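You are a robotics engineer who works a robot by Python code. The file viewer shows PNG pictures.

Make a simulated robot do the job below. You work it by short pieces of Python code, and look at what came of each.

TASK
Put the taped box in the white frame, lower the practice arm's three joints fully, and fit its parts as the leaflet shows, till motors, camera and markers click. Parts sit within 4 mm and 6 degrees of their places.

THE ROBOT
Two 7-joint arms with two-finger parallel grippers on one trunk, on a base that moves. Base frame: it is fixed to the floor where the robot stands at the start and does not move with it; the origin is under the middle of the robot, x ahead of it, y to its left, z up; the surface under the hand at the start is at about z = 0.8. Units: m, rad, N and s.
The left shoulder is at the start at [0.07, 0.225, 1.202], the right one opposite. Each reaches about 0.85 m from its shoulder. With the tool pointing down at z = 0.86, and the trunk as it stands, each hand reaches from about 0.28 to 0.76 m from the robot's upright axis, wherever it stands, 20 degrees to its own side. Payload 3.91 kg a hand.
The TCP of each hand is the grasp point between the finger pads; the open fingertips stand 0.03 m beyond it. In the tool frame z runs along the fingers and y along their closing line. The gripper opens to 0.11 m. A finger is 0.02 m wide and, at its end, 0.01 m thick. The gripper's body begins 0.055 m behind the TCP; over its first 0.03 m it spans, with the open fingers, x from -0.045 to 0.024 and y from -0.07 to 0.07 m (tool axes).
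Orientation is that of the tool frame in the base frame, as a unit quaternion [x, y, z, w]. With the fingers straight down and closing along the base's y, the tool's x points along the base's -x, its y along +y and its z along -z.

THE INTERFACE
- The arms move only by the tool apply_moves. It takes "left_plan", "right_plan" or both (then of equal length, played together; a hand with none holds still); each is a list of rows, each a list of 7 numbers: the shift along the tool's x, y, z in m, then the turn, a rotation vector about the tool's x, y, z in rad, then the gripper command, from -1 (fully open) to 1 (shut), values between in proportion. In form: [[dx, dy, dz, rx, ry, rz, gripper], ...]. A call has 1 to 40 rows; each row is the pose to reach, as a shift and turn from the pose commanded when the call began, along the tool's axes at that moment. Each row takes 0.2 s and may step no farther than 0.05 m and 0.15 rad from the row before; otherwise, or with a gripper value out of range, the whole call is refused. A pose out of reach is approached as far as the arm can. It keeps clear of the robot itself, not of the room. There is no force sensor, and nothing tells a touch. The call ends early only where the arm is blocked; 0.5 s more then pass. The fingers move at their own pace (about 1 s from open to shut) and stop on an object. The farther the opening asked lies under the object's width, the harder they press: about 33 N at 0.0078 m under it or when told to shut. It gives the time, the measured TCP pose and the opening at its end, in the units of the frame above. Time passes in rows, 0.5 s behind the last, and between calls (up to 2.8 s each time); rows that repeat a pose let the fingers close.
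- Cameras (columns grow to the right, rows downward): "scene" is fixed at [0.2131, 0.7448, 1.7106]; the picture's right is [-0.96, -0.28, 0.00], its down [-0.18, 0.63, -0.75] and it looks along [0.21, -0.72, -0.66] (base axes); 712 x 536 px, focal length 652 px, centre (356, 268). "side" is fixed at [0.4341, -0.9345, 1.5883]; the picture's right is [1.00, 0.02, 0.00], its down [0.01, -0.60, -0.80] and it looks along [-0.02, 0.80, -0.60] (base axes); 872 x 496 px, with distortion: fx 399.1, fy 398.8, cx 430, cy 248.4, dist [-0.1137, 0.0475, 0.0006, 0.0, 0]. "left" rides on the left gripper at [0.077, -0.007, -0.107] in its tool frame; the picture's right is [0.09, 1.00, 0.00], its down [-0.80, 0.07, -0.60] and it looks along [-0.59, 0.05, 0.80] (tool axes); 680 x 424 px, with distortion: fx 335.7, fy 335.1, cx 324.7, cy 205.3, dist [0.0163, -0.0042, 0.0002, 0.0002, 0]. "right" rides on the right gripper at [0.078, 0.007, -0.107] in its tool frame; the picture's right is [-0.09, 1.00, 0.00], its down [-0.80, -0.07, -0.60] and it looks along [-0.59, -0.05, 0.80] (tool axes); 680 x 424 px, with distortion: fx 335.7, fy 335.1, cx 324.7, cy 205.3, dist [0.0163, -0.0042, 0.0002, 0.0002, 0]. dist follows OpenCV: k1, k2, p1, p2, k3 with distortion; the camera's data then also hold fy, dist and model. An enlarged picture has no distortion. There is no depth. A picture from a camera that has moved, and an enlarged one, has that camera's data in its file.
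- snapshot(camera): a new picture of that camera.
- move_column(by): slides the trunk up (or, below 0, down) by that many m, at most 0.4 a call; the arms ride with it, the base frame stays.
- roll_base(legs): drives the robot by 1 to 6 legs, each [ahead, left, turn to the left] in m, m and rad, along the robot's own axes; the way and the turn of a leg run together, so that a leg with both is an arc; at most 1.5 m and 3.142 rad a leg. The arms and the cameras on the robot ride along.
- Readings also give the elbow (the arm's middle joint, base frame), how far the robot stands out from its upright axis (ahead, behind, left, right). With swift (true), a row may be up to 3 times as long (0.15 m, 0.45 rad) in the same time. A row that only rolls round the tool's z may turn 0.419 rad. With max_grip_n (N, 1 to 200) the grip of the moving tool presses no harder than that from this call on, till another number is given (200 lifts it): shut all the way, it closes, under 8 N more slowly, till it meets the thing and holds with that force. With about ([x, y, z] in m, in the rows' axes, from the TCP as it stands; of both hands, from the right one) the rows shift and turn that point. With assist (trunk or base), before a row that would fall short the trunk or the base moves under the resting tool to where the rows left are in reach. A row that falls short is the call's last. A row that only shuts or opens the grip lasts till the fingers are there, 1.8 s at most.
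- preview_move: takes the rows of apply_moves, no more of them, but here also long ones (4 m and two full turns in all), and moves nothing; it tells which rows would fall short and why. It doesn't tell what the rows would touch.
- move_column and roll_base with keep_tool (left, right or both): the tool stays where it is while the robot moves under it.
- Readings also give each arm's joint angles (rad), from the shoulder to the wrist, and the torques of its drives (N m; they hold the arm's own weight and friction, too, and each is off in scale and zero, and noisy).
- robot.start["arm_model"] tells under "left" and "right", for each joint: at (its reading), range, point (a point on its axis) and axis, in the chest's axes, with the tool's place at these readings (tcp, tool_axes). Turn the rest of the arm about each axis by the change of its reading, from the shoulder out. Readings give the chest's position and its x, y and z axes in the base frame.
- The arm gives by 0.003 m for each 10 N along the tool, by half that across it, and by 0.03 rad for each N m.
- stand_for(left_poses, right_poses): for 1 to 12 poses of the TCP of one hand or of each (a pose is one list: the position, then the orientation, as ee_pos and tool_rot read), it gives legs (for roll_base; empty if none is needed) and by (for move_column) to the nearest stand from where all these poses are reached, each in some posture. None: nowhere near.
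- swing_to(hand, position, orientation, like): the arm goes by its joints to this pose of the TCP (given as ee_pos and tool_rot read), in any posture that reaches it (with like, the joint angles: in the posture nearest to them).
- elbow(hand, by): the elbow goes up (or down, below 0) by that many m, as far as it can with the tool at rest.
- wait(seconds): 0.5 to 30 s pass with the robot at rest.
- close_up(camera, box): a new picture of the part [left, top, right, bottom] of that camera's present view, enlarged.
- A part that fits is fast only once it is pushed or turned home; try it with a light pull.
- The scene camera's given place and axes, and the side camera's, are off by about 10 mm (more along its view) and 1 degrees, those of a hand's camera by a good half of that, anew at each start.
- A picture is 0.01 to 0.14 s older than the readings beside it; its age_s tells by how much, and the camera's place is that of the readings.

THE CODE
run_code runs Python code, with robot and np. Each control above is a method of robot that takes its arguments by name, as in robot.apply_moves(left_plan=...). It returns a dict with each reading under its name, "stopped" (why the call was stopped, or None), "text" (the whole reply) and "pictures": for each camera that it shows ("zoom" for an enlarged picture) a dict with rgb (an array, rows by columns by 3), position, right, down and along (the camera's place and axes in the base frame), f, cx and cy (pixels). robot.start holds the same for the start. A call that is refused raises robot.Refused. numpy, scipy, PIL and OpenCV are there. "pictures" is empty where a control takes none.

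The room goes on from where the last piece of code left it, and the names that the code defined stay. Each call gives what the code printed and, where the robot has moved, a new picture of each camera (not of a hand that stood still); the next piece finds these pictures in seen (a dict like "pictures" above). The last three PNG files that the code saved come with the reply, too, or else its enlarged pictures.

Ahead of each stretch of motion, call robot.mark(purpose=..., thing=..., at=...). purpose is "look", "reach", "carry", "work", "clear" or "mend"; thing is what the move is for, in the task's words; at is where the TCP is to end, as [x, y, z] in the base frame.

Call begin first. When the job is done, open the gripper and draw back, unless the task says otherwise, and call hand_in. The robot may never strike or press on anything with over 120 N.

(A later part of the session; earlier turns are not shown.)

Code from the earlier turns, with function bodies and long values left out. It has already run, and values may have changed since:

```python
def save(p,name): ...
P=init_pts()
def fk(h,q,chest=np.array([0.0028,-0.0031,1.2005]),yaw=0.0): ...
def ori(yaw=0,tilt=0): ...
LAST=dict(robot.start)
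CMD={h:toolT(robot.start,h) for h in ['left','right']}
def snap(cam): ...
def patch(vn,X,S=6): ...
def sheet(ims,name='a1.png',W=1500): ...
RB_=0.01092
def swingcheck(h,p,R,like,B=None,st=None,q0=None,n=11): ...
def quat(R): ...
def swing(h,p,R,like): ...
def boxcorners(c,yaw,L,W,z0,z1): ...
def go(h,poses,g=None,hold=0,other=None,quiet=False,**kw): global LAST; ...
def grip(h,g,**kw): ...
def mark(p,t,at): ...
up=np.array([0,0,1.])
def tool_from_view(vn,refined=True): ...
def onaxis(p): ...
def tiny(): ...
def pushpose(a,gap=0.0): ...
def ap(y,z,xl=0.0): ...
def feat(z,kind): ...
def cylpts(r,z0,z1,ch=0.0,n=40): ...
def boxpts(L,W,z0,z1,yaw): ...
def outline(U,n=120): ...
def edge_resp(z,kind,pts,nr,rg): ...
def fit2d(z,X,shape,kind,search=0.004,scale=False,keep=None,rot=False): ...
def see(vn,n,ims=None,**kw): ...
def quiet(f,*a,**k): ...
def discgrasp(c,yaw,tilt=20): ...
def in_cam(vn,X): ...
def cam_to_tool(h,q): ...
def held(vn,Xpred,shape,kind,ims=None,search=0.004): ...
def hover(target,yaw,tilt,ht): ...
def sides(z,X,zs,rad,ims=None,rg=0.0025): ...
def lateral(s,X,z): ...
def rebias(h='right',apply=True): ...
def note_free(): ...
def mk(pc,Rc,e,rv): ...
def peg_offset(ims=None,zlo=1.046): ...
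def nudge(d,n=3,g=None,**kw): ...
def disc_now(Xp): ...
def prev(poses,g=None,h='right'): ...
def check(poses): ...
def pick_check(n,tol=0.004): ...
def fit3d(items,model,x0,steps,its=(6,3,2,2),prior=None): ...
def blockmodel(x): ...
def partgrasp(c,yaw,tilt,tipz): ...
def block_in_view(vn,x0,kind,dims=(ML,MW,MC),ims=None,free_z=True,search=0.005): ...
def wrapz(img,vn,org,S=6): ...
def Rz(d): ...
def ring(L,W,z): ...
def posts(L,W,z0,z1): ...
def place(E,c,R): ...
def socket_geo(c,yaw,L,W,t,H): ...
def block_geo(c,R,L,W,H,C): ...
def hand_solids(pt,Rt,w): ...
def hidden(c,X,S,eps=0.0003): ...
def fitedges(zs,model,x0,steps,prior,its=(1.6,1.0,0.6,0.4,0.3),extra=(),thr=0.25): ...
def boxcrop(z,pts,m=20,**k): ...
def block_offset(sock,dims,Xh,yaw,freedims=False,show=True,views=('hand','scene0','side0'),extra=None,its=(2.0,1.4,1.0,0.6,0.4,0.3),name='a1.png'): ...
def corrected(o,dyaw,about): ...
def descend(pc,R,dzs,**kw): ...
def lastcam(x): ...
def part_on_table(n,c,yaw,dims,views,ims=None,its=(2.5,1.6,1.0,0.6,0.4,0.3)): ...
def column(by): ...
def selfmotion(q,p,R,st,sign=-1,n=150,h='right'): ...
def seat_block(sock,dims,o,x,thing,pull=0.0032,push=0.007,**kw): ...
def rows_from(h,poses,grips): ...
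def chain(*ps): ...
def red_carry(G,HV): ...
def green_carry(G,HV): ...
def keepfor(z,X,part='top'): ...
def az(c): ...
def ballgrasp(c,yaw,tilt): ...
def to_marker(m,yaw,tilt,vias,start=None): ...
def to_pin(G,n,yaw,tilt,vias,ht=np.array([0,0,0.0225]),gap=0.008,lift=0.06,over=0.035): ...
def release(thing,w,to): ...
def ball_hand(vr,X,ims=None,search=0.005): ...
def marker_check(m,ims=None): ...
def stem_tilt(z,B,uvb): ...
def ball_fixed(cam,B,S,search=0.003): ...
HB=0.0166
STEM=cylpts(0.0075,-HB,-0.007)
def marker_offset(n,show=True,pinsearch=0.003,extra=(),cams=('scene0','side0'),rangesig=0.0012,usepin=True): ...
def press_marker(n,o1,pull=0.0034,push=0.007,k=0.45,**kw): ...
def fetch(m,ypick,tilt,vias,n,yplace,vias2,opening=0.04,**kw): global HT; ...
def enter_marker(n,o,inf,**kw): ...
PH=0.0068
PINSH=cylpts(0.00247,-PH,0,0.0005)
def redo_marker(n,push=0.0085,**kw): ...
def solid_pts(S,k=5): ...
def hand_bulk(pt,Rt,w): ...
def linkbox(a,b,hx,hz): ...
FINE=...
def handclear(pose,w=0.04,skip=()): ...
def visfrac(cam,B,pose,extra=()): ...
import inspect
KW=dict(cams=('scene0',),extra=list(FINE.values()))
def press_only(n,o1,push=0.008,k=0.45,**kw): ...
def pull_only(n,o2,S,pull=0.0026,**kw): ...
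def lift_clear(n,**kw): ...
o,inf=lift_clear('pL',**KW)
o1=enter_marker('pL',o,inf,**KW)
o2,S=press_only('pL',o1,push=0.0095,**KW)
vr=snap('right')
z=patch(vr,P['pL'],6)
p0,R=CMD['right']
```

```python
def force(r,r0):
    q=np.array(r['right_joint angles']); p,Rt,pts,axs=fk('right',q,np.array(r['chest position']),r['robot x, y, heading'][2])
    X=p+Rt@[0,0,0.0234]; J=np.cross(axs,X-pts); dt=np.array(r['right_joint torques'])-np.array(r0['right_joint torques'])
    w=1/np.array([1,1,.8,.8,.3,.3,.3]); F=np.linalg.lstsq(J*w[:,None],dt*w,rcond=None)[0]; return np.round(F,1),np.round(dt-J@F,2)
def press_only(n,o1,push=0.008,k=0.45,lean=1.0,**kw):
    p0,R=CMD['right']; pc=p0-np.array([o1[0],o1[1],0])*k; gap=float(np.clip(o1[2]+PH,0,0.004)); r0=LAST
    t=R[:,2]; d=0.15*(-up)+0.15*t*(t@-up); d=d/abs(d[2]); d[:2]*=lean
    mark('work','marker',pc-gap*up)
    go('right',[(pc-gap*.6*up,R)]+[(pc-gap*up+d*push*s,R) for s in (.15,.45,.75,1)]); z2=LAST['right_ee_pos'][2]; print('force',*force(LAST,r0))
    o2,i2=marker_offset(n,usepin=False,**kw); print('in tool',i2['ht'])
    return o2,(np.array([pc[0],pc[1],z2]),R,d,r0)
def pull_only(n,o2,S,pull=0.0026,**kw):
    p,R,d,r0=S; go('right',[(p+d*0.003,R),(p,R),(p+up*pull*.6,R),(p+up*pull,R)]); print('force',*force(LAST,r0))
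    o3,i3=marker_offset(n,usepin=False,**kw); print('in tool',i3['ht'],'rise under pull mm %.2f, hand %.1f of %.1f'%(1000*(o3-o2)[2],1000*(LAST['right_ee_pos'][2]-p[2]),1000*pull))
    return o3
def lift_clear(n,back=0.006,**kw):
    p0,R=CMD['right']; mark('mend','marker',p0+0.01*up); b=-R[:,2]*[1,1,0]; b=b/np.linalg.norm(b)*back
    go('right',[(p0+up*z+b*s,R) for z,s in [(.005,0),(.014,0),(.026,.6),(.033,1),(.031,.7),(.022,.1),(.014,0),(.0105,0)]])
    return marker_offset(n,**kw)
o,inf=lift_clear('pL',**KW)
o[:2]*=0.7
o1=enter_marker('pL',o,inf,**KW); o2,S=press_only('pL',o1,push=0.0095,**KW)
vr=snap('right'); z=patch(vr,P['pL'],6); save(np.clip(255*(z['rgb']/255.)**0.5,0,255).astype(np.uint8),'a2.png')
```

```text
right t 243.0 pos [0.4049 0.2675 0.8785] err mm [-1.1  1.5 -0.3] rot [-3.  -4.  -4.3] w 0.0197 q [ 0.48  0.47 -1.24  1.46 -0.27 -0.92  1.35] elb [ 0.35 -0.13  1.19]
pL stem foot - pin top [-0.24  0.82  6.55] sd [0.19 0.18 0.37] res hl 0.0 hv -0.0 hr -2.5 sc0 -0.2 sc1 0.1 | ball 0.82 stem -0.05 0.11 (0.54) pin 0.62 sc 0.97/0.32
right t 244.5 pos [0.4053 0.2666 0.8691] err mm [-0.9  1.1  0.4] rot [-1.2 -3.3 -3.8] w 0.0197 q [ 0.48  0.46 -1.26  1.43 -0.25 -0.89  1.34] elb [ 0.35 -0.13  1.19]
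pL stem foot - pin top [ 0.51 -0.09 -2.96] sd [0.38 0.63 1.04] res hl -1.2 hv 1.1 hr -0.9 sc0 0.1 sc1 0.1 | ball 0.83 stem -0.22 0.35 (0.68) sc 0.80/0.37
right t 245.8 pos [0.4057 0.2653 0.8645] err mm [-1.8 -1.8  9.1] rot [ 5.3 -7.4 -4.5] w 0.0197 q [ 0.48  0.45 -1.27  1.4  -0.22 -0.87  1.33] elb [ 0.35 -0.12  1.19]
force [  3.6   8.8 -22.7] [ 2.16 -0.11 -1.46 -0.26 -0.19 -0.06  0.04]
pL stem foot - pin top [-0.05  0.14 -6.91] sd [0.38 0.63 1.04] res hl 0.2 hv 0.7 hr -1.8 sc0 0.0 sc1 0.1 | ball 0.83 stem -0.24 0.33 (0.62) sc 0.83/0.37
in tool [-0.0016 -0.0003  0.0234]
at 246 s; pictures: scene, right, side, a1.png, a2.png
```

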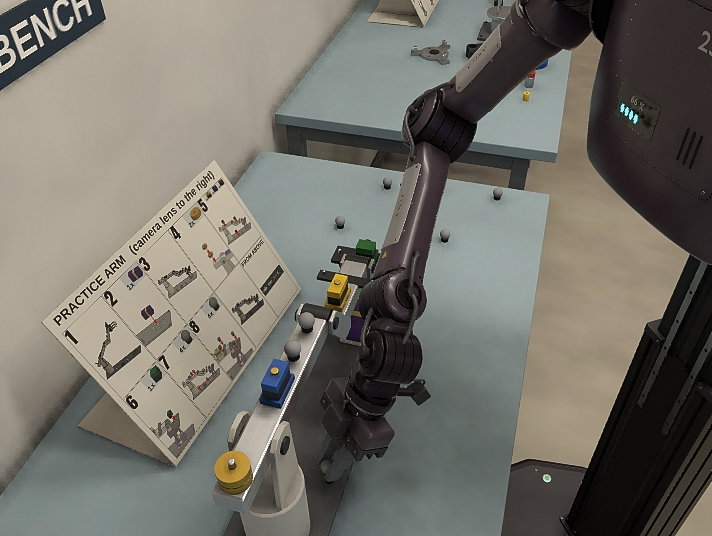

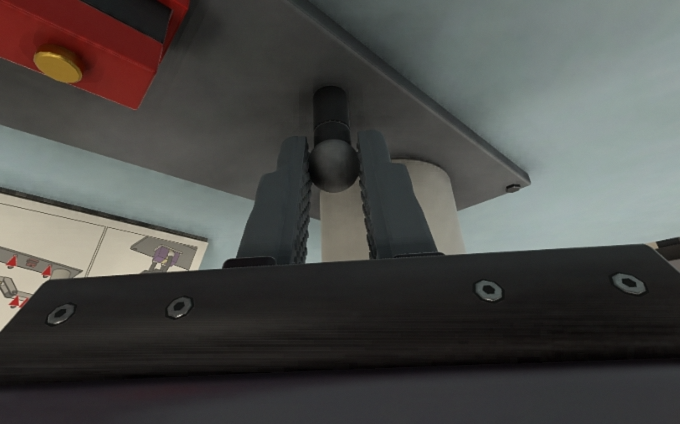

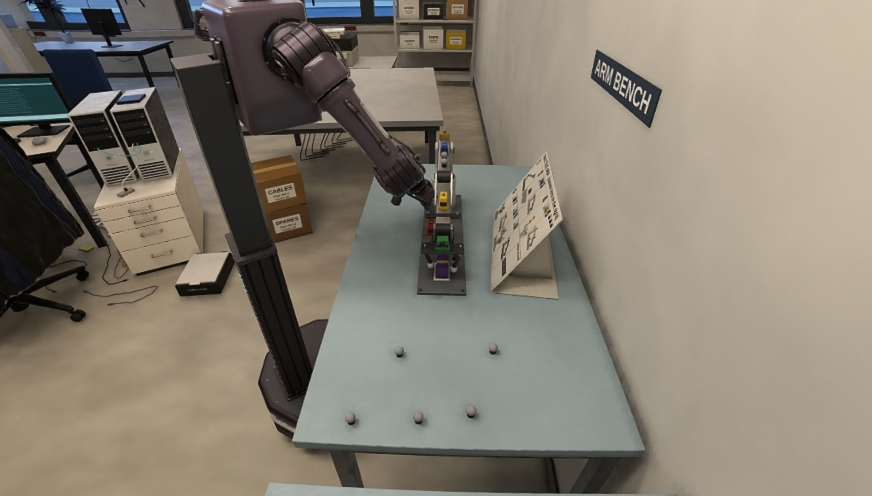

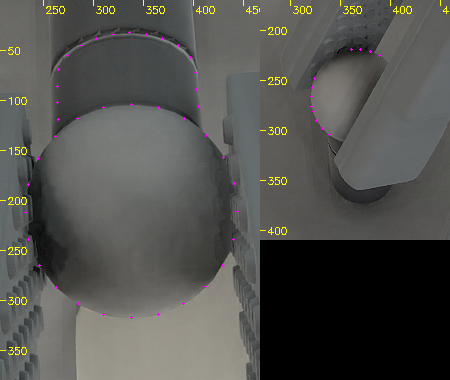

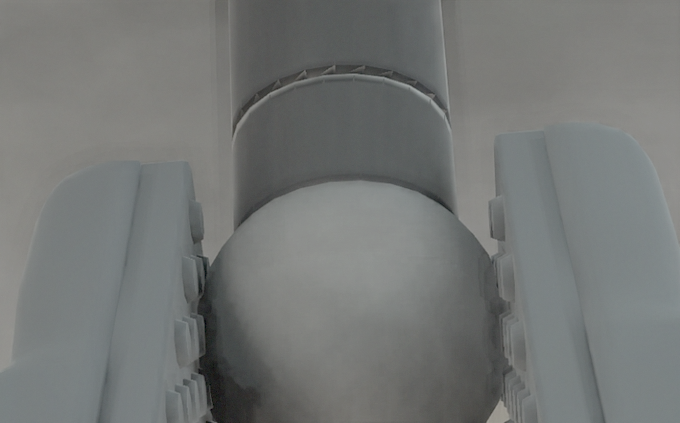

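```python
p,R,d,r0=S; d=-up*1.0; S=(p,R,d,r0)
go('right',[(p+d*0.012,R),(p+d*0.0145,R)]); print('force',*force(LAST,r0))
o2,i2=marker_offset('pL',show=False,usepin=False,**KW); print('in tool',i2['ht']); S=(np.array([p[0],p[1],LAST['right_ee_pos'][2]]),R,d,r0)
go('right',[(S[0]+d*0.008,R)]+[(S[0]+d*0.003,R),(S[0],R),(S[0]+up*0.002,R),(S[0]+up*0.0034,R)]); print('force',*force(LAST,r0))
o3,i3=marker_offset('pL',usepin=False,**KW); print('in tool',i3['ht'],'rise %.2f hand %.1f'%(1000*(o3-o2)[2],1000*(LAST['right_ee_pos'][2]-S[0][2])))
vr=snap('right'); z=patch(vr,P['pL'],6); save(np.clip(255*(z['rgb']/255.)**0.5,0,255).astype(np.uint8),'a2.png')
```

```text
right t 246.4 pos [0.4051 0.2655 0.8632] err mm [-0.9  0.  13.2] rot [ 12.7 -12.7  -8. ] w 0.0196 q [ 0.5   0.45 -1.3   1.39 -0.21 -0.87  1.35] elb [ 0.35 -0.12  1.19]
force [  1.3   8.1 -30.2] [ 3.54  0.26 -2.16 -0.3  -0.39  0.03  0.08]
pL stem foot - pin top [ 0.09 -0.38 -7.87] sd [0.38 0.62 1.04] res hl 0.5 hv -0.0 hr -0.7 sc0 -0.0 sc1 0.0 | ball 0.86 stem 0.31 0.36 (0.67) sc 0.85/0.38
in tool [-0.0019 -0.0003  0.0225]
right t 247.5 pos [0.4053 0.2657 0.8633] err mm [-0.7  0.2 -3.3] rot [-3.1  0.1 -1.7] w 0.0196 q [ 0.49  0.46 -1.28  1.41 -0.24 -0.88  1.35] elb [ 0.35 -0.12  1.19]
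force [-2.7 -3.5  9.7] [-0.6   0.61  0.91  0.14 -0.12  0.18  0.06]
pL stem foot - pin top [ 0.17 -0.63 -8.41] sd [0.37 0.62 1.04] res hl 1.3 hv -0.5 hr -0.7 sc0 -0.1 sc1 0.0 | ball 0.89 stem 0.29 0.36 (0.67) sc 0.89/0.37
in tool [-0.0019 -0.0003  0.0221] rise -0.55 hand 0.1
at 248 s; pictures: scene, side, a1.png, a2.png
```

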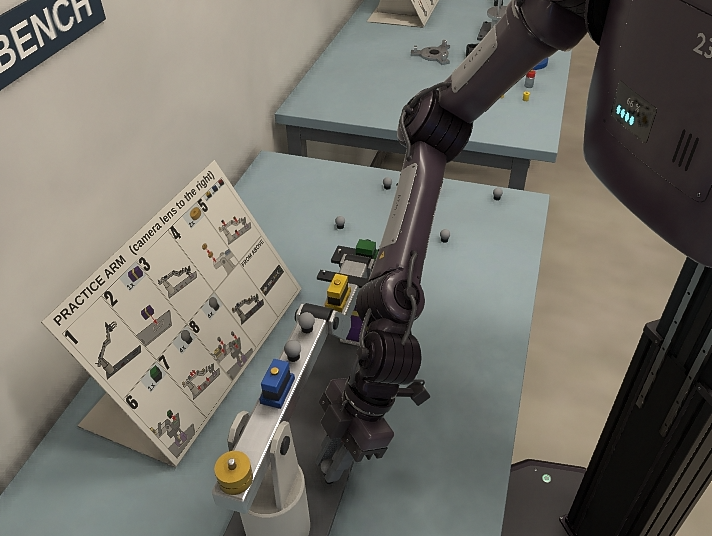

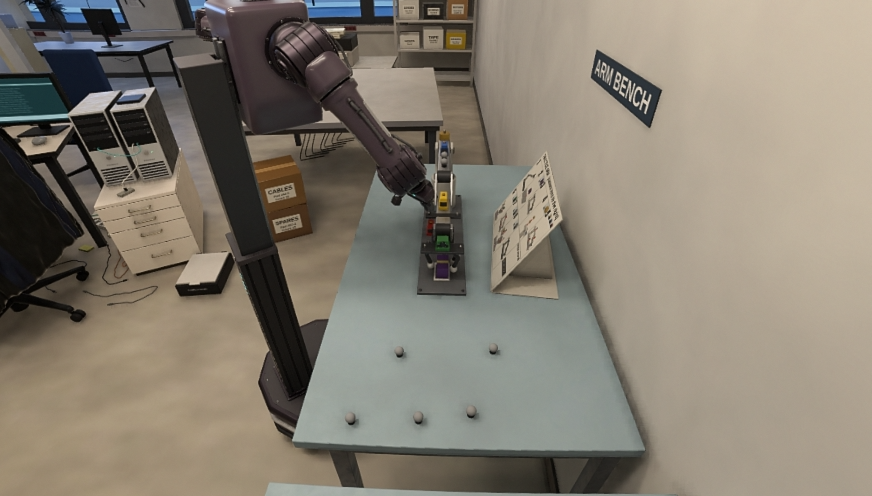

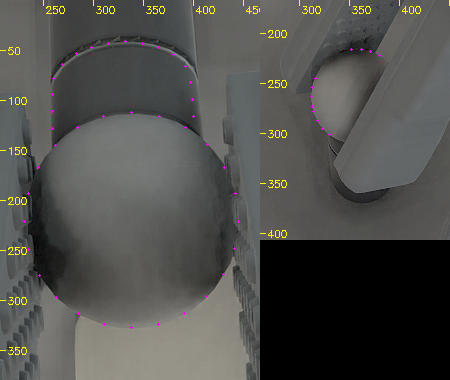

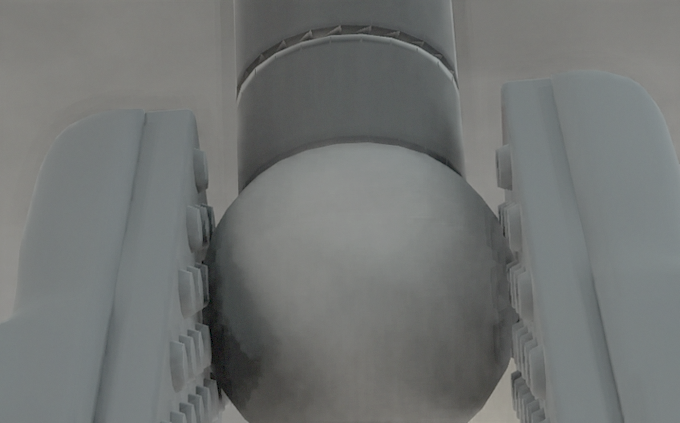

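```python
p0,R=CMD['right']
FINE['mkL']=(P['pL']+0.0*up,np.array([0.011,0.011,0.021]),np.eye(3))
ht0=np.array([0,0,0.0225])
for tilt in (28,31,34):
  for yplace in (0,10,20,30):
    seat=hover(P['pR']+up*(HB-0.0065),yplace,tilt,ht0); hv=hover(P['pR']+up*(HB+0.009),yplace,tilt,ht0)
    print(tilt,yplace,handclear(seat,0.04),handclear(hv,0.02),handclear((hv[0]+0.018*up,hv[1]),0.02),visfrac('scene0',P['pR']+up*(HB+0.009),hv,FINE.values()),visfrac('side0',P['pR']+up*(HB+0.009),hv,FINE.values()))
tilt=33
for ypick,yplace in [(0,10),(10,10),(20,15),(-20,10),(30,20)]:
    vias=[(p0-R[:,2]*0.028+[-0.004,-0.002,-0.002],R),(np.array([0.33,0.20,0.90]),ori(42,29)),(np.array([0.30,-0.05,0.905]),ori((45+ypick)/2,31))]
    G,pa=to_marker('mD',ypick,tilt,vias)
    v2=[(np.array([0.31,-0.12,0.895]),ori((yplace+ypick)/2,tilt)),(np.array([0.325,0.07,0.888]),ori(yplace,tilt))]
    HV,pb=to_pin(G,'pR',yplace,tilt,v2,gap=0.009,lift=0.05,over=0.014)
    t=chain(pa,pb)
    print(tilt,ypick,yplace,len(pa),len(pb),t[:200].replace('\n',' '),min(handclear(p,0.04,skip=('mkL',)) for p in pa),min(handclear(p,0.02) for p in pb)); check(pa+pb)
```

```text
28 0 (0.014, 'elb') (0.011, 'elb') (0.011, 'elb') (np.float64(0.2), 0.22) (np.float64(0.12), 0.11)
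28 10 (0.014, 'elb') (0.011, 'elb') (0.008, 'elb') (np.float64(0.28), 0.31) (np.float64(0.07), 0.08)
28 20 (0.013, 'bar') (0.006, 'bar') (-0.002, 'bar') (np.float64(0.33), 0.37) (np.float64(0.0), 0.0)
28 30 (0.01, 'bar') (-0.001, 'bar') (-0.002, 'bar') (np.float64(0.38), 0.42) (np.float64(0.0), 0.0)
31 0 (0.018, 'elb') (0.015, 'elb') (0.015, 'elb') (np.float64(0.24), 0.24) (np.float64(0.13), 0.11)
31 10 (0.018, 'elb') (0.015, 'elb') (0.012, 'bar') (np.float64(0.3), 0.31) (np.float64(0.09), 0.1)
31 20 (0.018, 'elb') (0.011, 'bar') (0.003, 'bar') (np.float64(0.34), 0.37) (np.float64(0.0), 0.0)
31 30 (0.012, 'bar') (0.002, 'bar') (-0.001, 'bar') (np.float64(0.4), 0.42) (np.float64(0.0), 0.0)
34 0 (0.022, 'elb') (0.02, 'elb') (0.02, 'elb') (np.float64(0.27), 0.24) (np.float64(0.16), 0.11)
34 10 (0.022, 'elb') (0.019, 'elb') (0.017, 'bar') (np.float64(0.32), 0.31) (np.float64(0.11), 0.11)
34 20 (0.022, 'elb') (0.017, 'bar') (0.008, 'bar') (np.float64(0.37), 0.37) (np.float64(0.0), 0.0)
34 30 (0.015, 'bar') (0.007, 'bar') (0.001, 'bar') (np.float64(0.41), 0.43) (np.float64(0.0), 0.0)
33 0 10 19 15 every row is in reach (0.017, 'red') (0.018, 'elb')
min margin 0.38 max err 0.0000 min clear 0.010 elbow [ 0.04  0.7  -1.14  1.75  0.61 -1.09  1.12]
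33 10 10 19 15 every row is in reach (0.017, 'red') (0.018, 'elb')
min margin 0.40 max err 0.0000 min clear 0.010 elbow [ 0.03  0.69 -1.13  1.75  0.61 -1.09  1.1 ]
33 20 15 19 15 every row is in reach (0.017, 'red') (0.017, 'elb')
min margin 0.44 max err 0.0000 min clear 0.010 elbow [ 0.03  0.74 -1.13  1.78  0.53 -1.04  1.12]
33 -20 10 19 15 every row is in reach (0.017, 'red') (0.018, 'elb')
min margin 0.30 max err 0.0000 min clear 0.010 elbow [ 0.07  0.72 -1.18  1.76  0.58 -1.11  1.17]
33 30 20 19 15 every row is in reach (0.017, 'red') (0.014, 'bar')
min margin 0.44 max err 0.0000 min clear 0.009 hand [ 0.04  0.79 -1.14  1.79  0.44 -0.99  1.14]
at 248 s; pictures: scene, side
```

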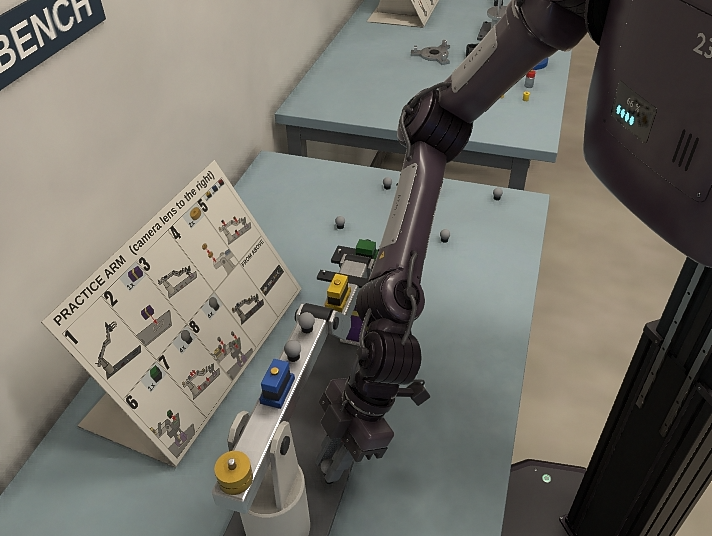

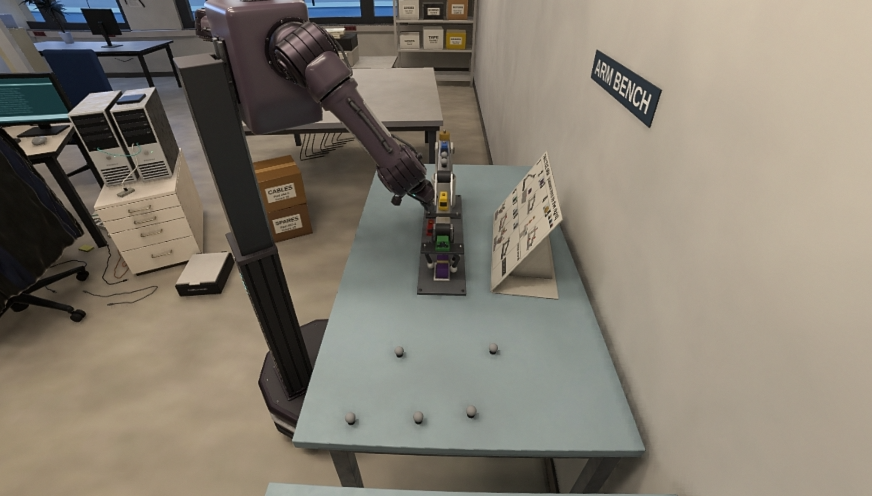

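```python
tilt=33; ypick=10; yplace=10
vias=[(p0-R[:,2]*0.028+[-0.004,-0.002,0.0],R),(np.array([0.335,0.20,0.905]),ori(42,29)),(np.array([0.305,-0.05,0.905]),ori(27,31))]
v2=[(np.array([0.31,-0.12,0.895]),ori(10,tilt)),(np.array([0.325,0.07,0.888]),ori(yplace,tilt))]
fetch('mD',ypick,tilt,vias,'pR',yplace,v2,lift=0.05,over=0.014)
KW=dict(cams=('scene0',),extra=list(FINE.values()))
o,inf=marker_offset('pR',**KW)
```

```text
right t 248.7 pos [0.4063 0.2654 0.8663] err mm [ 0.3 -0.1 -0.3] rot [-3.8  1.9 -1.5] w 0.0394 q [ 0.49  0.46 -1.27  1.42 -0.25 -0.88  1.35] elb [ 0.35 -0.12  1.19]
hand sprang 3.0 mm
right t 253.6 pos [ 0.3372 -0.3289  0.8338] err mm [ 1.3  0.3 -0.4] rot [-3.  -0.5 -2. ] w 0.0394 q [ 0.04  1.22 -2.08  1.43  1.   -0.47  1.89] elb [ 0.33 -0.34  1.31]
mD seen off map by [-0.2  0.5  0.1] inl 0.89 in tool [-0.0008 -0.0001  0.023 ]
right t 257.9 pos [0.398  0.0924 0.8804] err mm [ 1.5  1.3 -0.3] rot [ 0.8 -0.2 -0.9] w 0.0195 q [ 0.19  0.76 -1.33  1.77  0.52 -1.14  1.33] elb [ 0.33 -0.24  1.21]
pR stem foot - pin top [-0.84  2.34  9.66] sd [0.98 0.16 0.76] res hl -0.0 hv 0.0 hr 0.0 | ball 0.68 stem -0.08 0.12 (0.58) pin 0.96 sc hidden
at 258 s; pictures: scene, right, side, a1.png
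```

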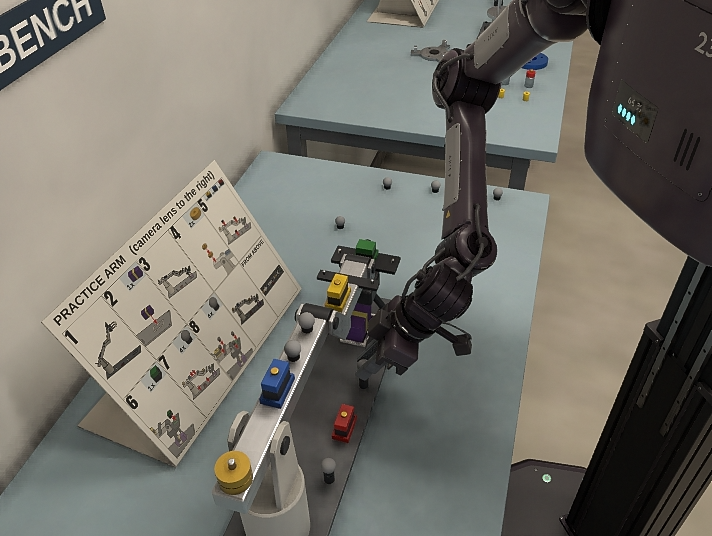

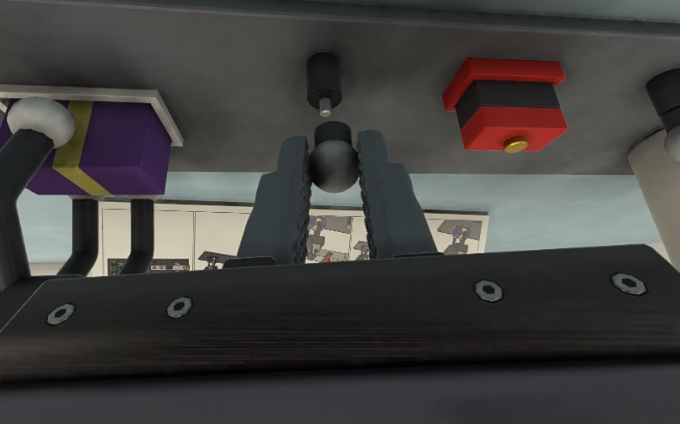

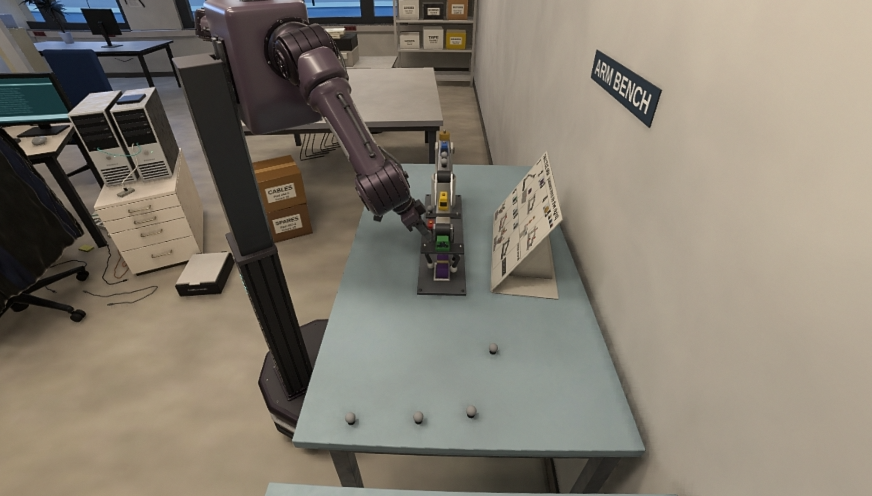

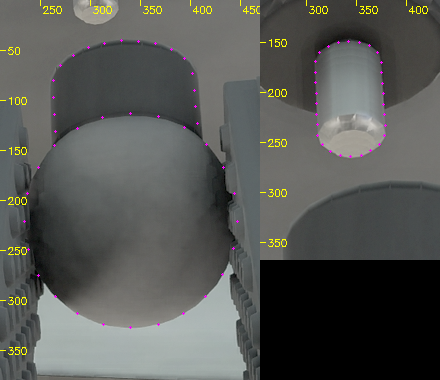

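```python
zs=patch('scene0',P['pR']+0.02*up); vr=snap('right'); zp=patch(vr,P['pR']-0.004*up); zd=patch('side0',P['pR']+0.02*up)
g=lambda z:np.clip(255*(z['rgb']/255.)**0.6,0,255).astype(np.uint8)
sheet([g(zs),g(zp),g(zd)],'a1.png',W=1500)
print(STEM.min(0),STEM.max(0),PINSH.min(0),PINSH.max(0),HB,RB_)
```

```text
[-0.0075 -0.0075 -0.0166] [ 0.0075  0.0075 -0.007 ] [-0.0025 -0.0025 -0.0068] [0.0025 0.0025 0.    ] 0.0166 0.01092
at 258 s; pictures: a1.png
```

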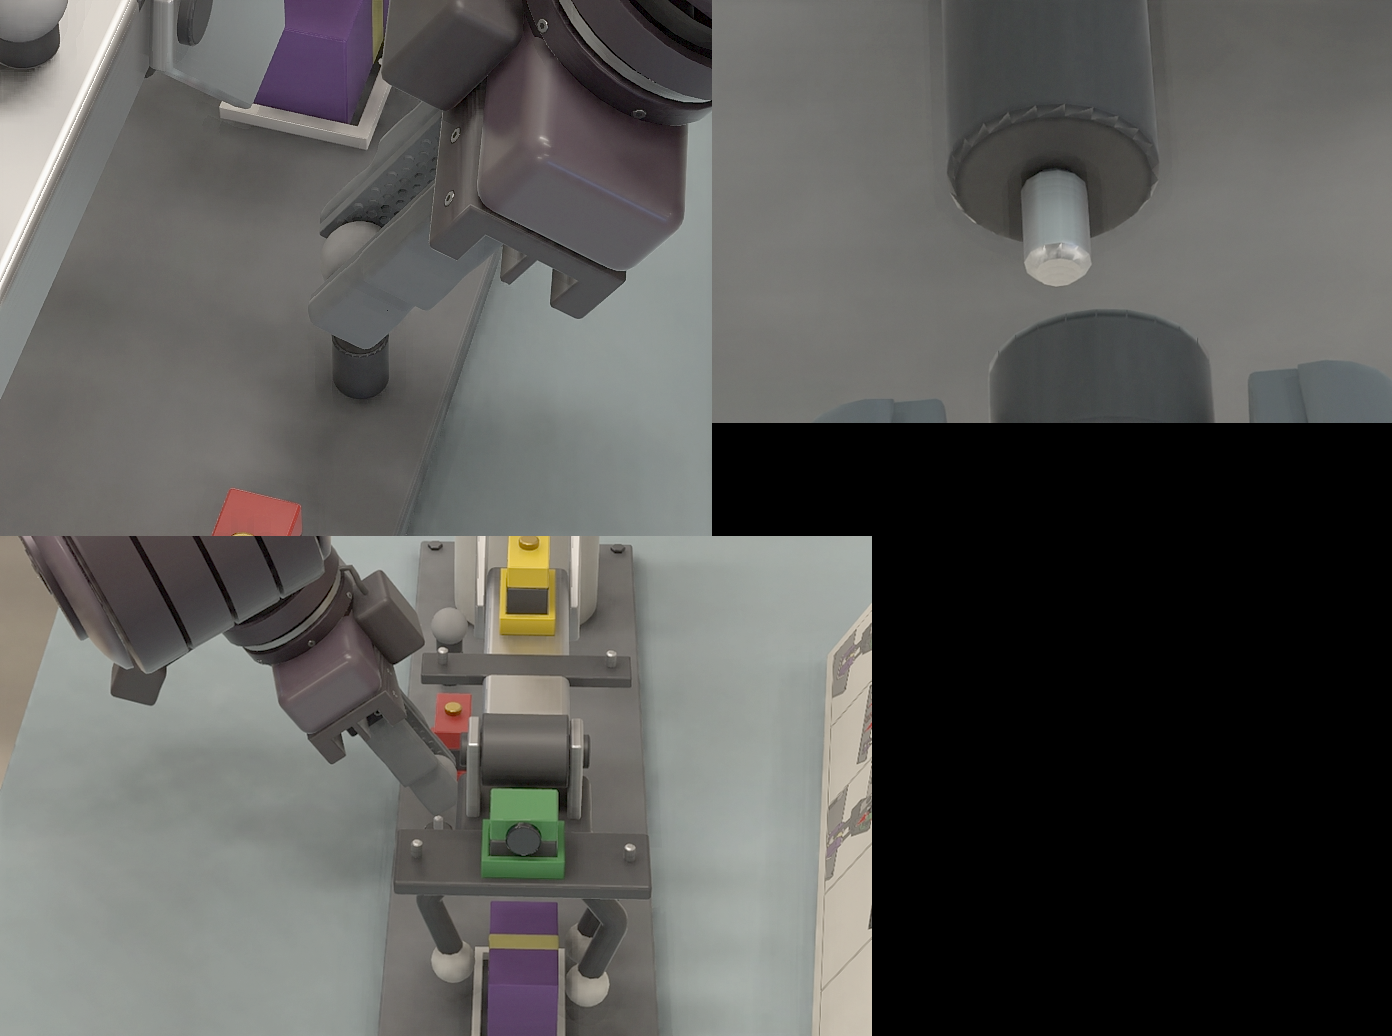

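```python
src=inspect.getsource(marker_offset).replace("S=hand_solids(pt,Rt,LAST","S=hand_bulk(pt,Rt,LAST"); MO_SRC=src; exec(src)
o,inf=marker_offset('pR',**KW)
```

```text
pR stem foot - pin top [-0.9   2.33  9.88] sd [0.32 0.1  0.39] res hl 0.0 hv -0.1 hr -0.2 sc0 0.1 sc1 0.1 | ball 0.68 stem -0.08 0.12 (0.58) pin 0.96 sc 0.93/0.33
at 258 s; pictures: a1.png
```

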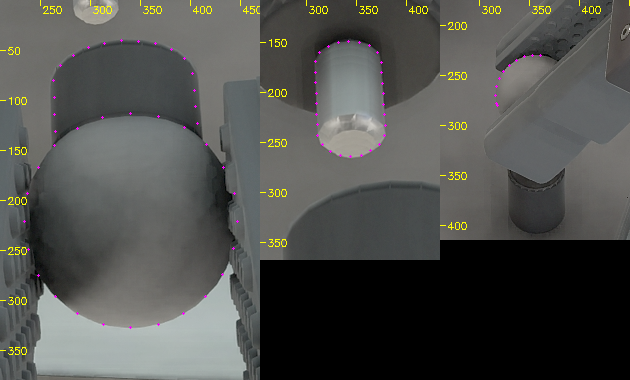

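```python
def seat_marker(n,o1,push=0.012,pull=0.0032,k=0.45,**kw):
    p0,R=CMD['right']; pc=p0-np.array([o1[0],o1[1],0])*k; gap=float(np.clip(o1[2]+PH,0,0.004)); r0=LAST
    mark('work','marker',pc-gap*up)
    descend(pc,R,[gap*.6]+[gap+push*s for s in (.15,.45,.75,1)]); z2=LAST['right_ee_pos'][2]; print('force',force(LAST,r0)[0])
    o2,i2=marker_offset(n,show=False,usepin=False,**kw); print('in tool',i2['ht'])
    S=np.array([pc[0],pc[1],z2]); descend(S,R,[push*.5,0.002,-pull*.45,-pull]); print('force',force(LAST,r0)[0])
    o3,i3=marker_offset(n,usepin=False,**kw); h=1000*(LAST['right_ee_pos'][2]-z2); print('in tool',i3['ht'],'rise under pull mm %.2f, hand %.1f of %.1f'%(1000*(o3-o2)[2],h,1000*pull))
    z=patch(snap('right'),P[n],6); save(np.clip(255*(z['rgb']/255.)**0.5,0,255).astype(np.uint8),'a2.png')
    return o3
o1=enter_marker('pR',o,inf,**KW); o3=seat_marker('pR',o1,**KW)
```

```text
pR stem foot - pin top [-1.01 -1.51  5.79] sd [0.34 0.11 0.43] res hl 0.0 hv -0.1 hr -1.8 sc0 -0.5 sc1 -0.0 | ball 0.73 stem -0.08 0.13 (0.57) pin 0.81 sc 0.94/0.26
right t 260.3 pos [0.3977 0.0907 0.8672] err mm [-0.7  0.4 -0.3] rot [ 0.6  1.8 -0.8] w 0.0195 q [ 0.19  0.75 -1.34  1.72  0.5  -1.12  1.36] elb [ 0.32 -0.23  1.2 ]
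pR stem foot - pin top [-0.16  0.36 -3.13] sd [0.36 0.77 0.96] res hl -0.7 hv 0.6 hr 0.1 sc0 -0.0 sc1 -0.0 | ball 0.67 stem 0.14 0.33 (0.62) sc 0.93/0.36
right t 261.6 pos [0.3985 0.0909 0.8625] err mm [-0.   0.8 10.7] rot [  7.3 -13.6 -11.9] w 0.0199 q [ 0.2   0.73 -1.35  1.69  0.53 -1.1   1.36] elb [ 0.32 -0.23  1.2 ]
force [  1.3   6.9 -32.2]
pR stem foot - pin top [ 0.36 -0.41 -7.85] sd [0.36 0.77 0.96] res hl 0.6 hv 0.5 hr -1.5 sc0 0.1 sc1 -0.0 | ball 0.68 stem -0.38 0.24 (0.70) sc 0.89/0.37
in tool [-0.0018 -0.      0.0223]
right t 263.4 pos [0.3974 0.0901 0.8651] err mm [-1.1 -0.  -0.6] rot [ 0.8 -0.1 -0.8] w 0.0194 q [ 0.19  0.75 -1.33  1.72  0.51 -1.11  1.36] elb [ 0.32 -0.23  1.2 ]
force [ 0.1 -1.2  0.9]
pR stem foot - pin top [ 0.45 -0.5  -4.74] sd [0.37 0.77 0.96] res hl -0.6 hv 0.7 hr -0.1 sc0 -0.0 sc1 -0.1 | ball 0.69 stem 0.05 0.34 (0.57) sc 0.86/0.37
in tool [-0.002  0.     0.022] rise under pull mm 3.11, hand 2.6 of 3.2
at 263 s; pictures: scene, right, side, a1.png, a2.png
```

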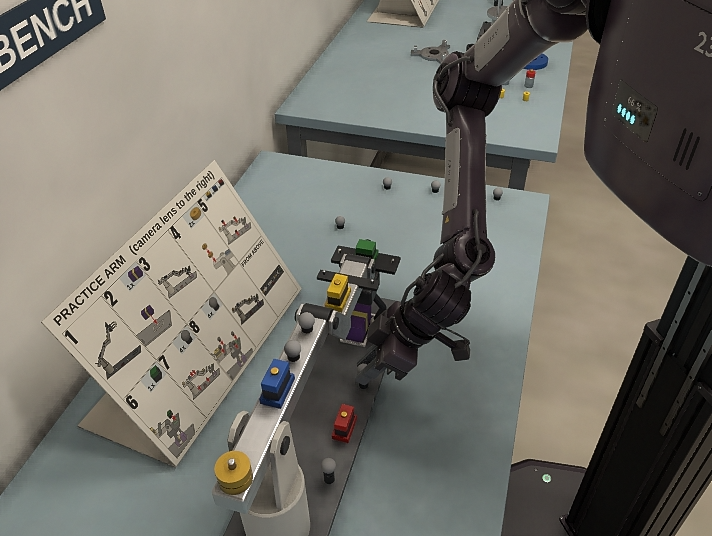

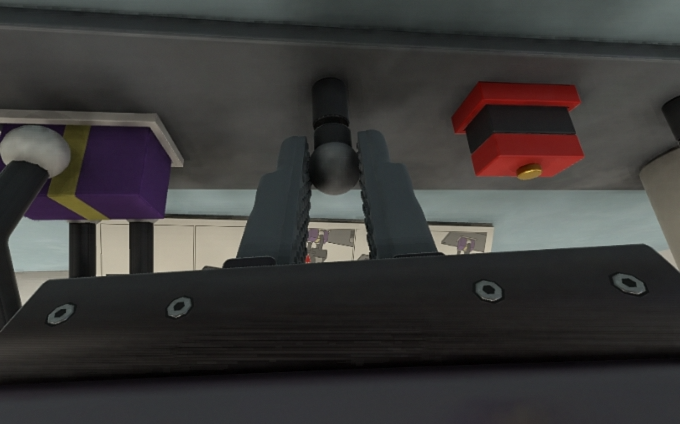

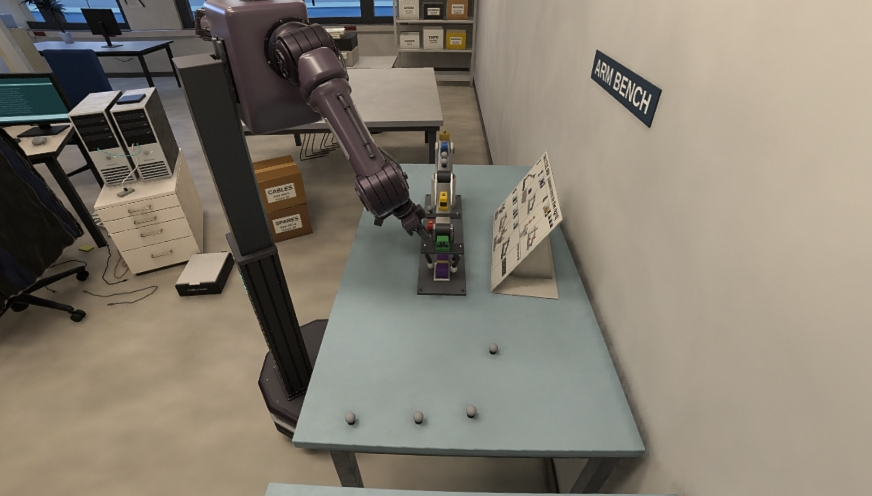

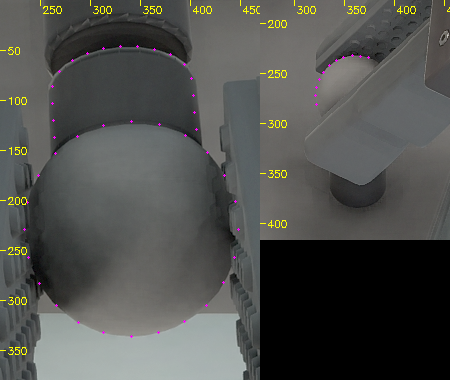

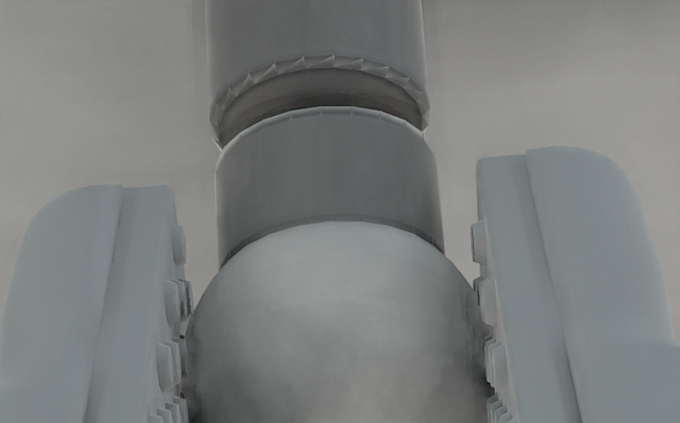

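```python
HT=inf['ht']*0+np.array([-0.002,0,0.022])
o,inf=lift_clear('pR',**KW)
```

```text
right t 265.2 pos [0.3977 0.0892 0.8755] err mm [-0.8 -0.9 -0.7] rot [ 0.8 -0.1 -0.8] w 0.0194 q [ 0.18  0.76 -1.32  1.76  0.52 -1.13  1.34] elb [ 0.32 -0.24  1.2 ]
pR stem foot - pin top [ 0.35 -1.22  6.24] sd [0.31 0.11 0.37] res hl 0.0 hv -0.1 hr 0.2 sc0 0.1 sc1 0.1 | ball 0.77 stem 0.01 0.15 (0.58) pin 0.94 sc 0.93/0.36
at 265 s; pictures: scene, right, side, a1.png
```

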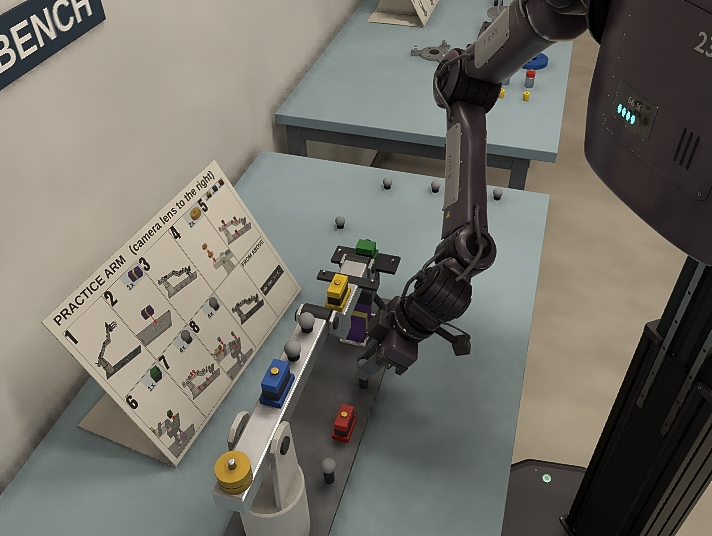

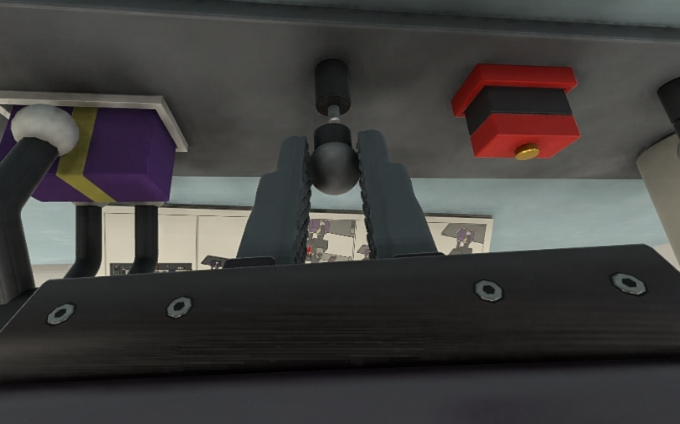

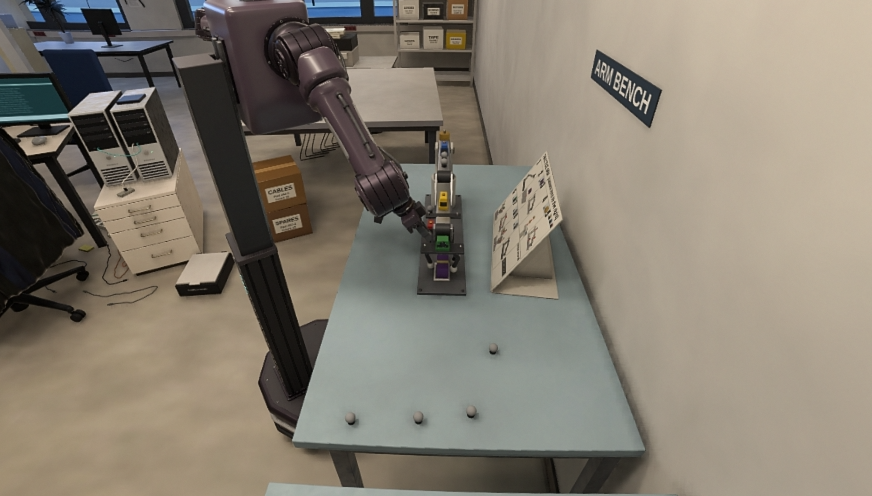

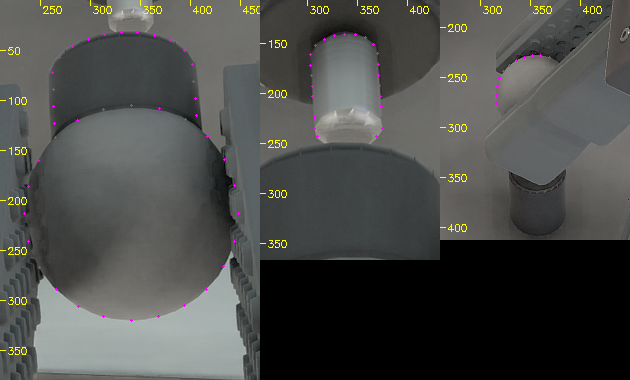

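```python
o[:2]*=0.65
o1=enter_marker('pR',o,inf,**KW); o3=seat_marker('pR',o1,push=0.010,**KW)
```

```text
right t 266.6 pos [0.3987 0.0909 0.8657] err mm [ 0.4 -0.  -0.8] rot [-1.2 -2.2 -7.7] w 0.0194 q [ 0.19  0.75 -1.34  1.72  0.51 -1.11  1.36] elb [ 0.32 -0.23  1.2 ]
pR stem foot - pin top [-0.06 -0.83 -4.47] sd [0.36 0.77 0.95] res hl 0.8 hv -0.8 hr -0.0 sc0 0.0 sc1 0.1 | ball 0.76 stem 0.03 0.35 (0.57) sc 0.89/0.37
right t 267.8 pos [0.3982 0.0907 0.8634] err mm [-0.1 -0.6  9.3] rot [  4.7 -11.9 -10.5] w 0.0194 q [ 0.2   0.74 -1.35  1.7   0.52 -1.1   1.36] elb [ 0.32 -0.23  1.2 ]
force [  1.7   6.4 -25.9]
pR stem foot - pin top [ 0.32 -0.73 -7.96] sd [0.37 0.77 0.96] res hl -0.7 hv 1.0 hr -0.4 sc0 -0.0 sc1 -0.1 | ball 0.67 stem 0.33 0.25 (0.62) sc 0.84/0.37
in tool [-0.0019 -0.      0.022 ]
right t 269.0 pos [0.3987 0.0903 0.8662] err mm [ 0.4 -1.  -0.4] rot [-1.1 -0.3 -1.4] w 0.0194 q [ 0.19  0.75 -1.33  1.72  0.5  -1.11  1.36] elb [ 0.32 -0.23  1.2 ]
force [1.2 0.3 0.7]
pR stem foot - pin top [ 0.51  0.26 -4.26] sd [0.36 0.77 0.95] res hl -0.3 hv 1.0 hr -0.9 sc0 0.0 sc1 -0.1 | ball 0.68 stem -0.19 0.32 (0.55) sc 0.89/0.37
in tool [-0.002   0.      0.0221] rise under pull mm 3.70, hand 2.8 of 3.2
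at 269 s; pictures: scene, right, side, a1.png, a2.png
```

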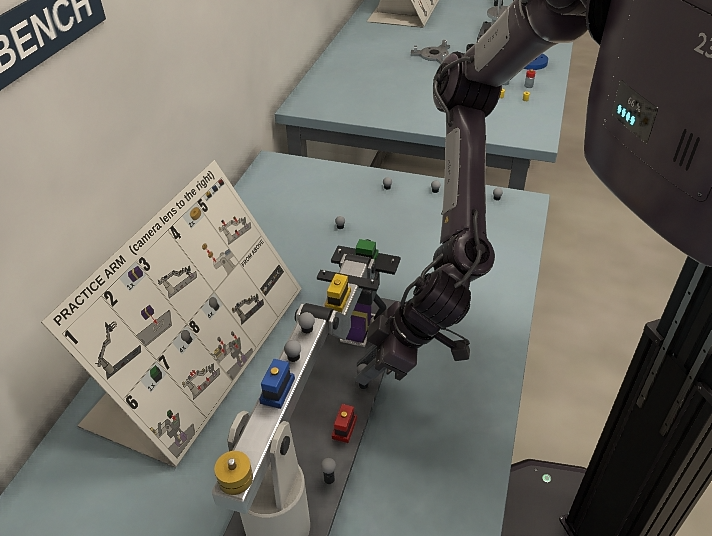

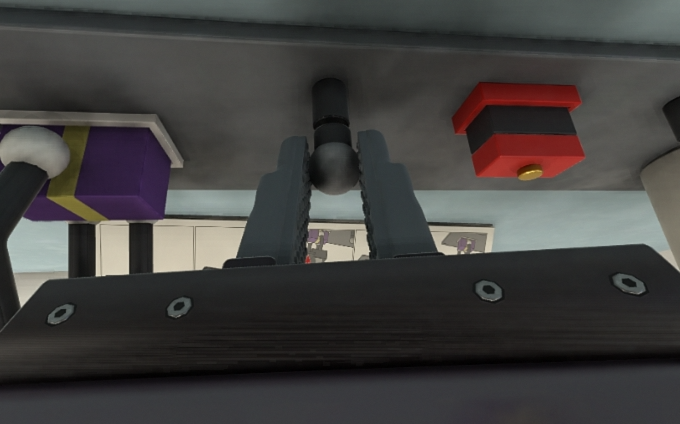

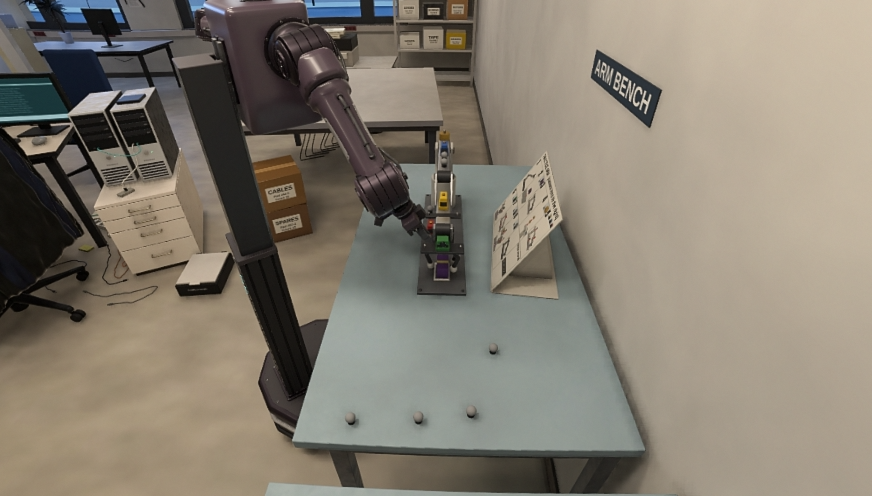

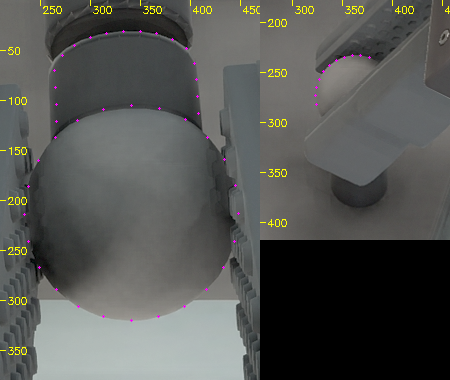

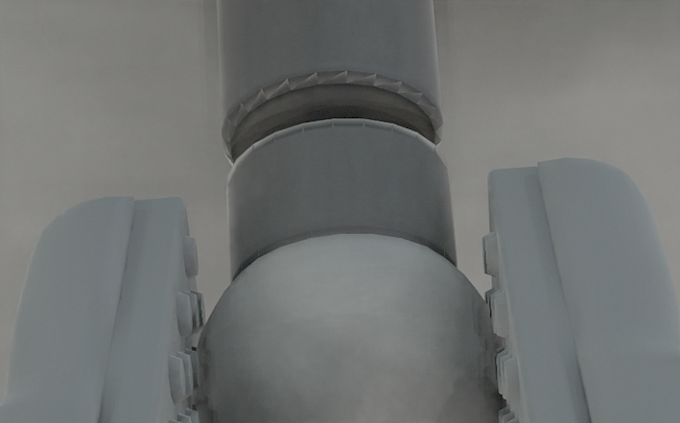

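```python
def press2(n,o1,push=0.012,side=(0,0),k=0.45,**kw):
    p0,R=CMD['right']; pc=p0-np.array([o1[0],o1[1],0])*k; gap=float(np.clip(o1[2]+PH,0,0.004)); r0=LAST; d=np.array([side[0],side[1],-push])
    mark('work','marker',pc-gap*up)
    go('right',[(pc-gap*.6*up,R)]+[(pc-gap*up+d*s,R) for s in (.15,.45,.75,1)]); z2=LAST['right_ee_pos'][2]; print('force',*force(LAST,r0))
    o2,i2=marker_offset(n,show=False,usepin=False,**kw); print('in tool',i2['ht'])
    z=patch(snap('right'),P[n],6); save(np.clip(255*(z['rgb']/255.)**0.5,0,255).astype(np.uint8),'a2.png')
    return o2,(np.array([pc[0],pc[1],z2]),R,d,r0)
def pull2(n,o2,S,pull=0.0032,**kw):
    p,R,d,r0=S; z2=LAST['right_ee_pos'][2]; p=np.array([p[0],p[1],z2]); go('right',[(p+d*.5,R),(p+d*.15,R),(p+up*pull*.45,R),(p+up*pull,R)]); print('force',force(LAST,r0)[0])
    o3,i3=marker_offset(n,usepin=False,**kw); print('in tool',i3['ht'],'rise under pull mm %.2f, hand %.1f of %.1f'%(1000*(o3-o2)[2],1000*(LAST['right_ee_pos'][2]-z2),1000*pull))
    z=patch(snap('right'),P[n],6); save(np.clip(255*(z['rgb']/255.)**0.5,0,255).astype(np.uint8),'a2.png')
    return o3
o,inf=lift_clear('pR',**KW); o[:2]*=0.65
o1=enter_marker('pR',o,inf,**KW); o2,S=press2('pR',o1,push=0.0145,side=(0,-0.003),**KW)
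```

```text
right t 271.0 pos [0.3994 0.0914 0.8756] err mm [ 1.1  0.1 -1.5] rot [-1.1 -0.3 -1.4] w 0.0194 q [ 0.18  0.76 -1.32  1.76  0.52 -1.13  1.34] elb [ 0.33 -0.24  1.2 ]
pR stem foot - pin top [0.74 0.98 6.32] sd [0.32 0.1  0.38] res hl 0.0 hv -0.1 hr -0.5 sc0 0.1 sc1 0.1 | ball 0.74 stem -0.01 0.14 (0.57) pin 0.93 sc 0.98/0.33
right t 272.3 pos [0.3986 0.0913 0.8677] err mm [0.8 0.6 0.4] rot [-1.1 -0.3 -1.4] w 0.0194 q [ 0.2   0.75 -1.35  1.72  0.51 -1.12  1.36] elb [ 0.33 -0.23  1.2 ]
pR stem foot - pin top [-0.17 -0.21 -2.7 ] sd [0.36 0.77 0.95] res hl 0.6 hv 0.2 hr -1.0 sc0 0.1 sc1 -0.0 | ball 0.71 stem 0.05 0.32 (0.60) sc 0.89/0.37
right t 273.7 pos [0.3985 0.0903 0.8587] err mm [0.6 2.5 9.9] rot [ 12.7 -15.6  -8.2] w 0.0198 q [ 0.19  0.73 -1.35  1.68  0.53 -1.08  1.37] elb [ 0.32 -0.23  1.2 ]
force [  1.8   3.3 -33.4] [ 2.96  0.51 -2.11 -0.02 -0.15 -0.15 -0.08]
pR stem foot - pin top [ 0.22 -0.45 -7.74] sd [0.35 0.76 0.95] res hl 0.1 hv -0.4 hr 0.4 sc0 -0.0 sc1 0.0 | ball 0.73 stem -0.41 0.21 (0.66) sc 0.92/0.41
in tool [-0.0035  0.      0.0195]
at 274 s; pictures: scene, right, side, a1.png, a2.png
```

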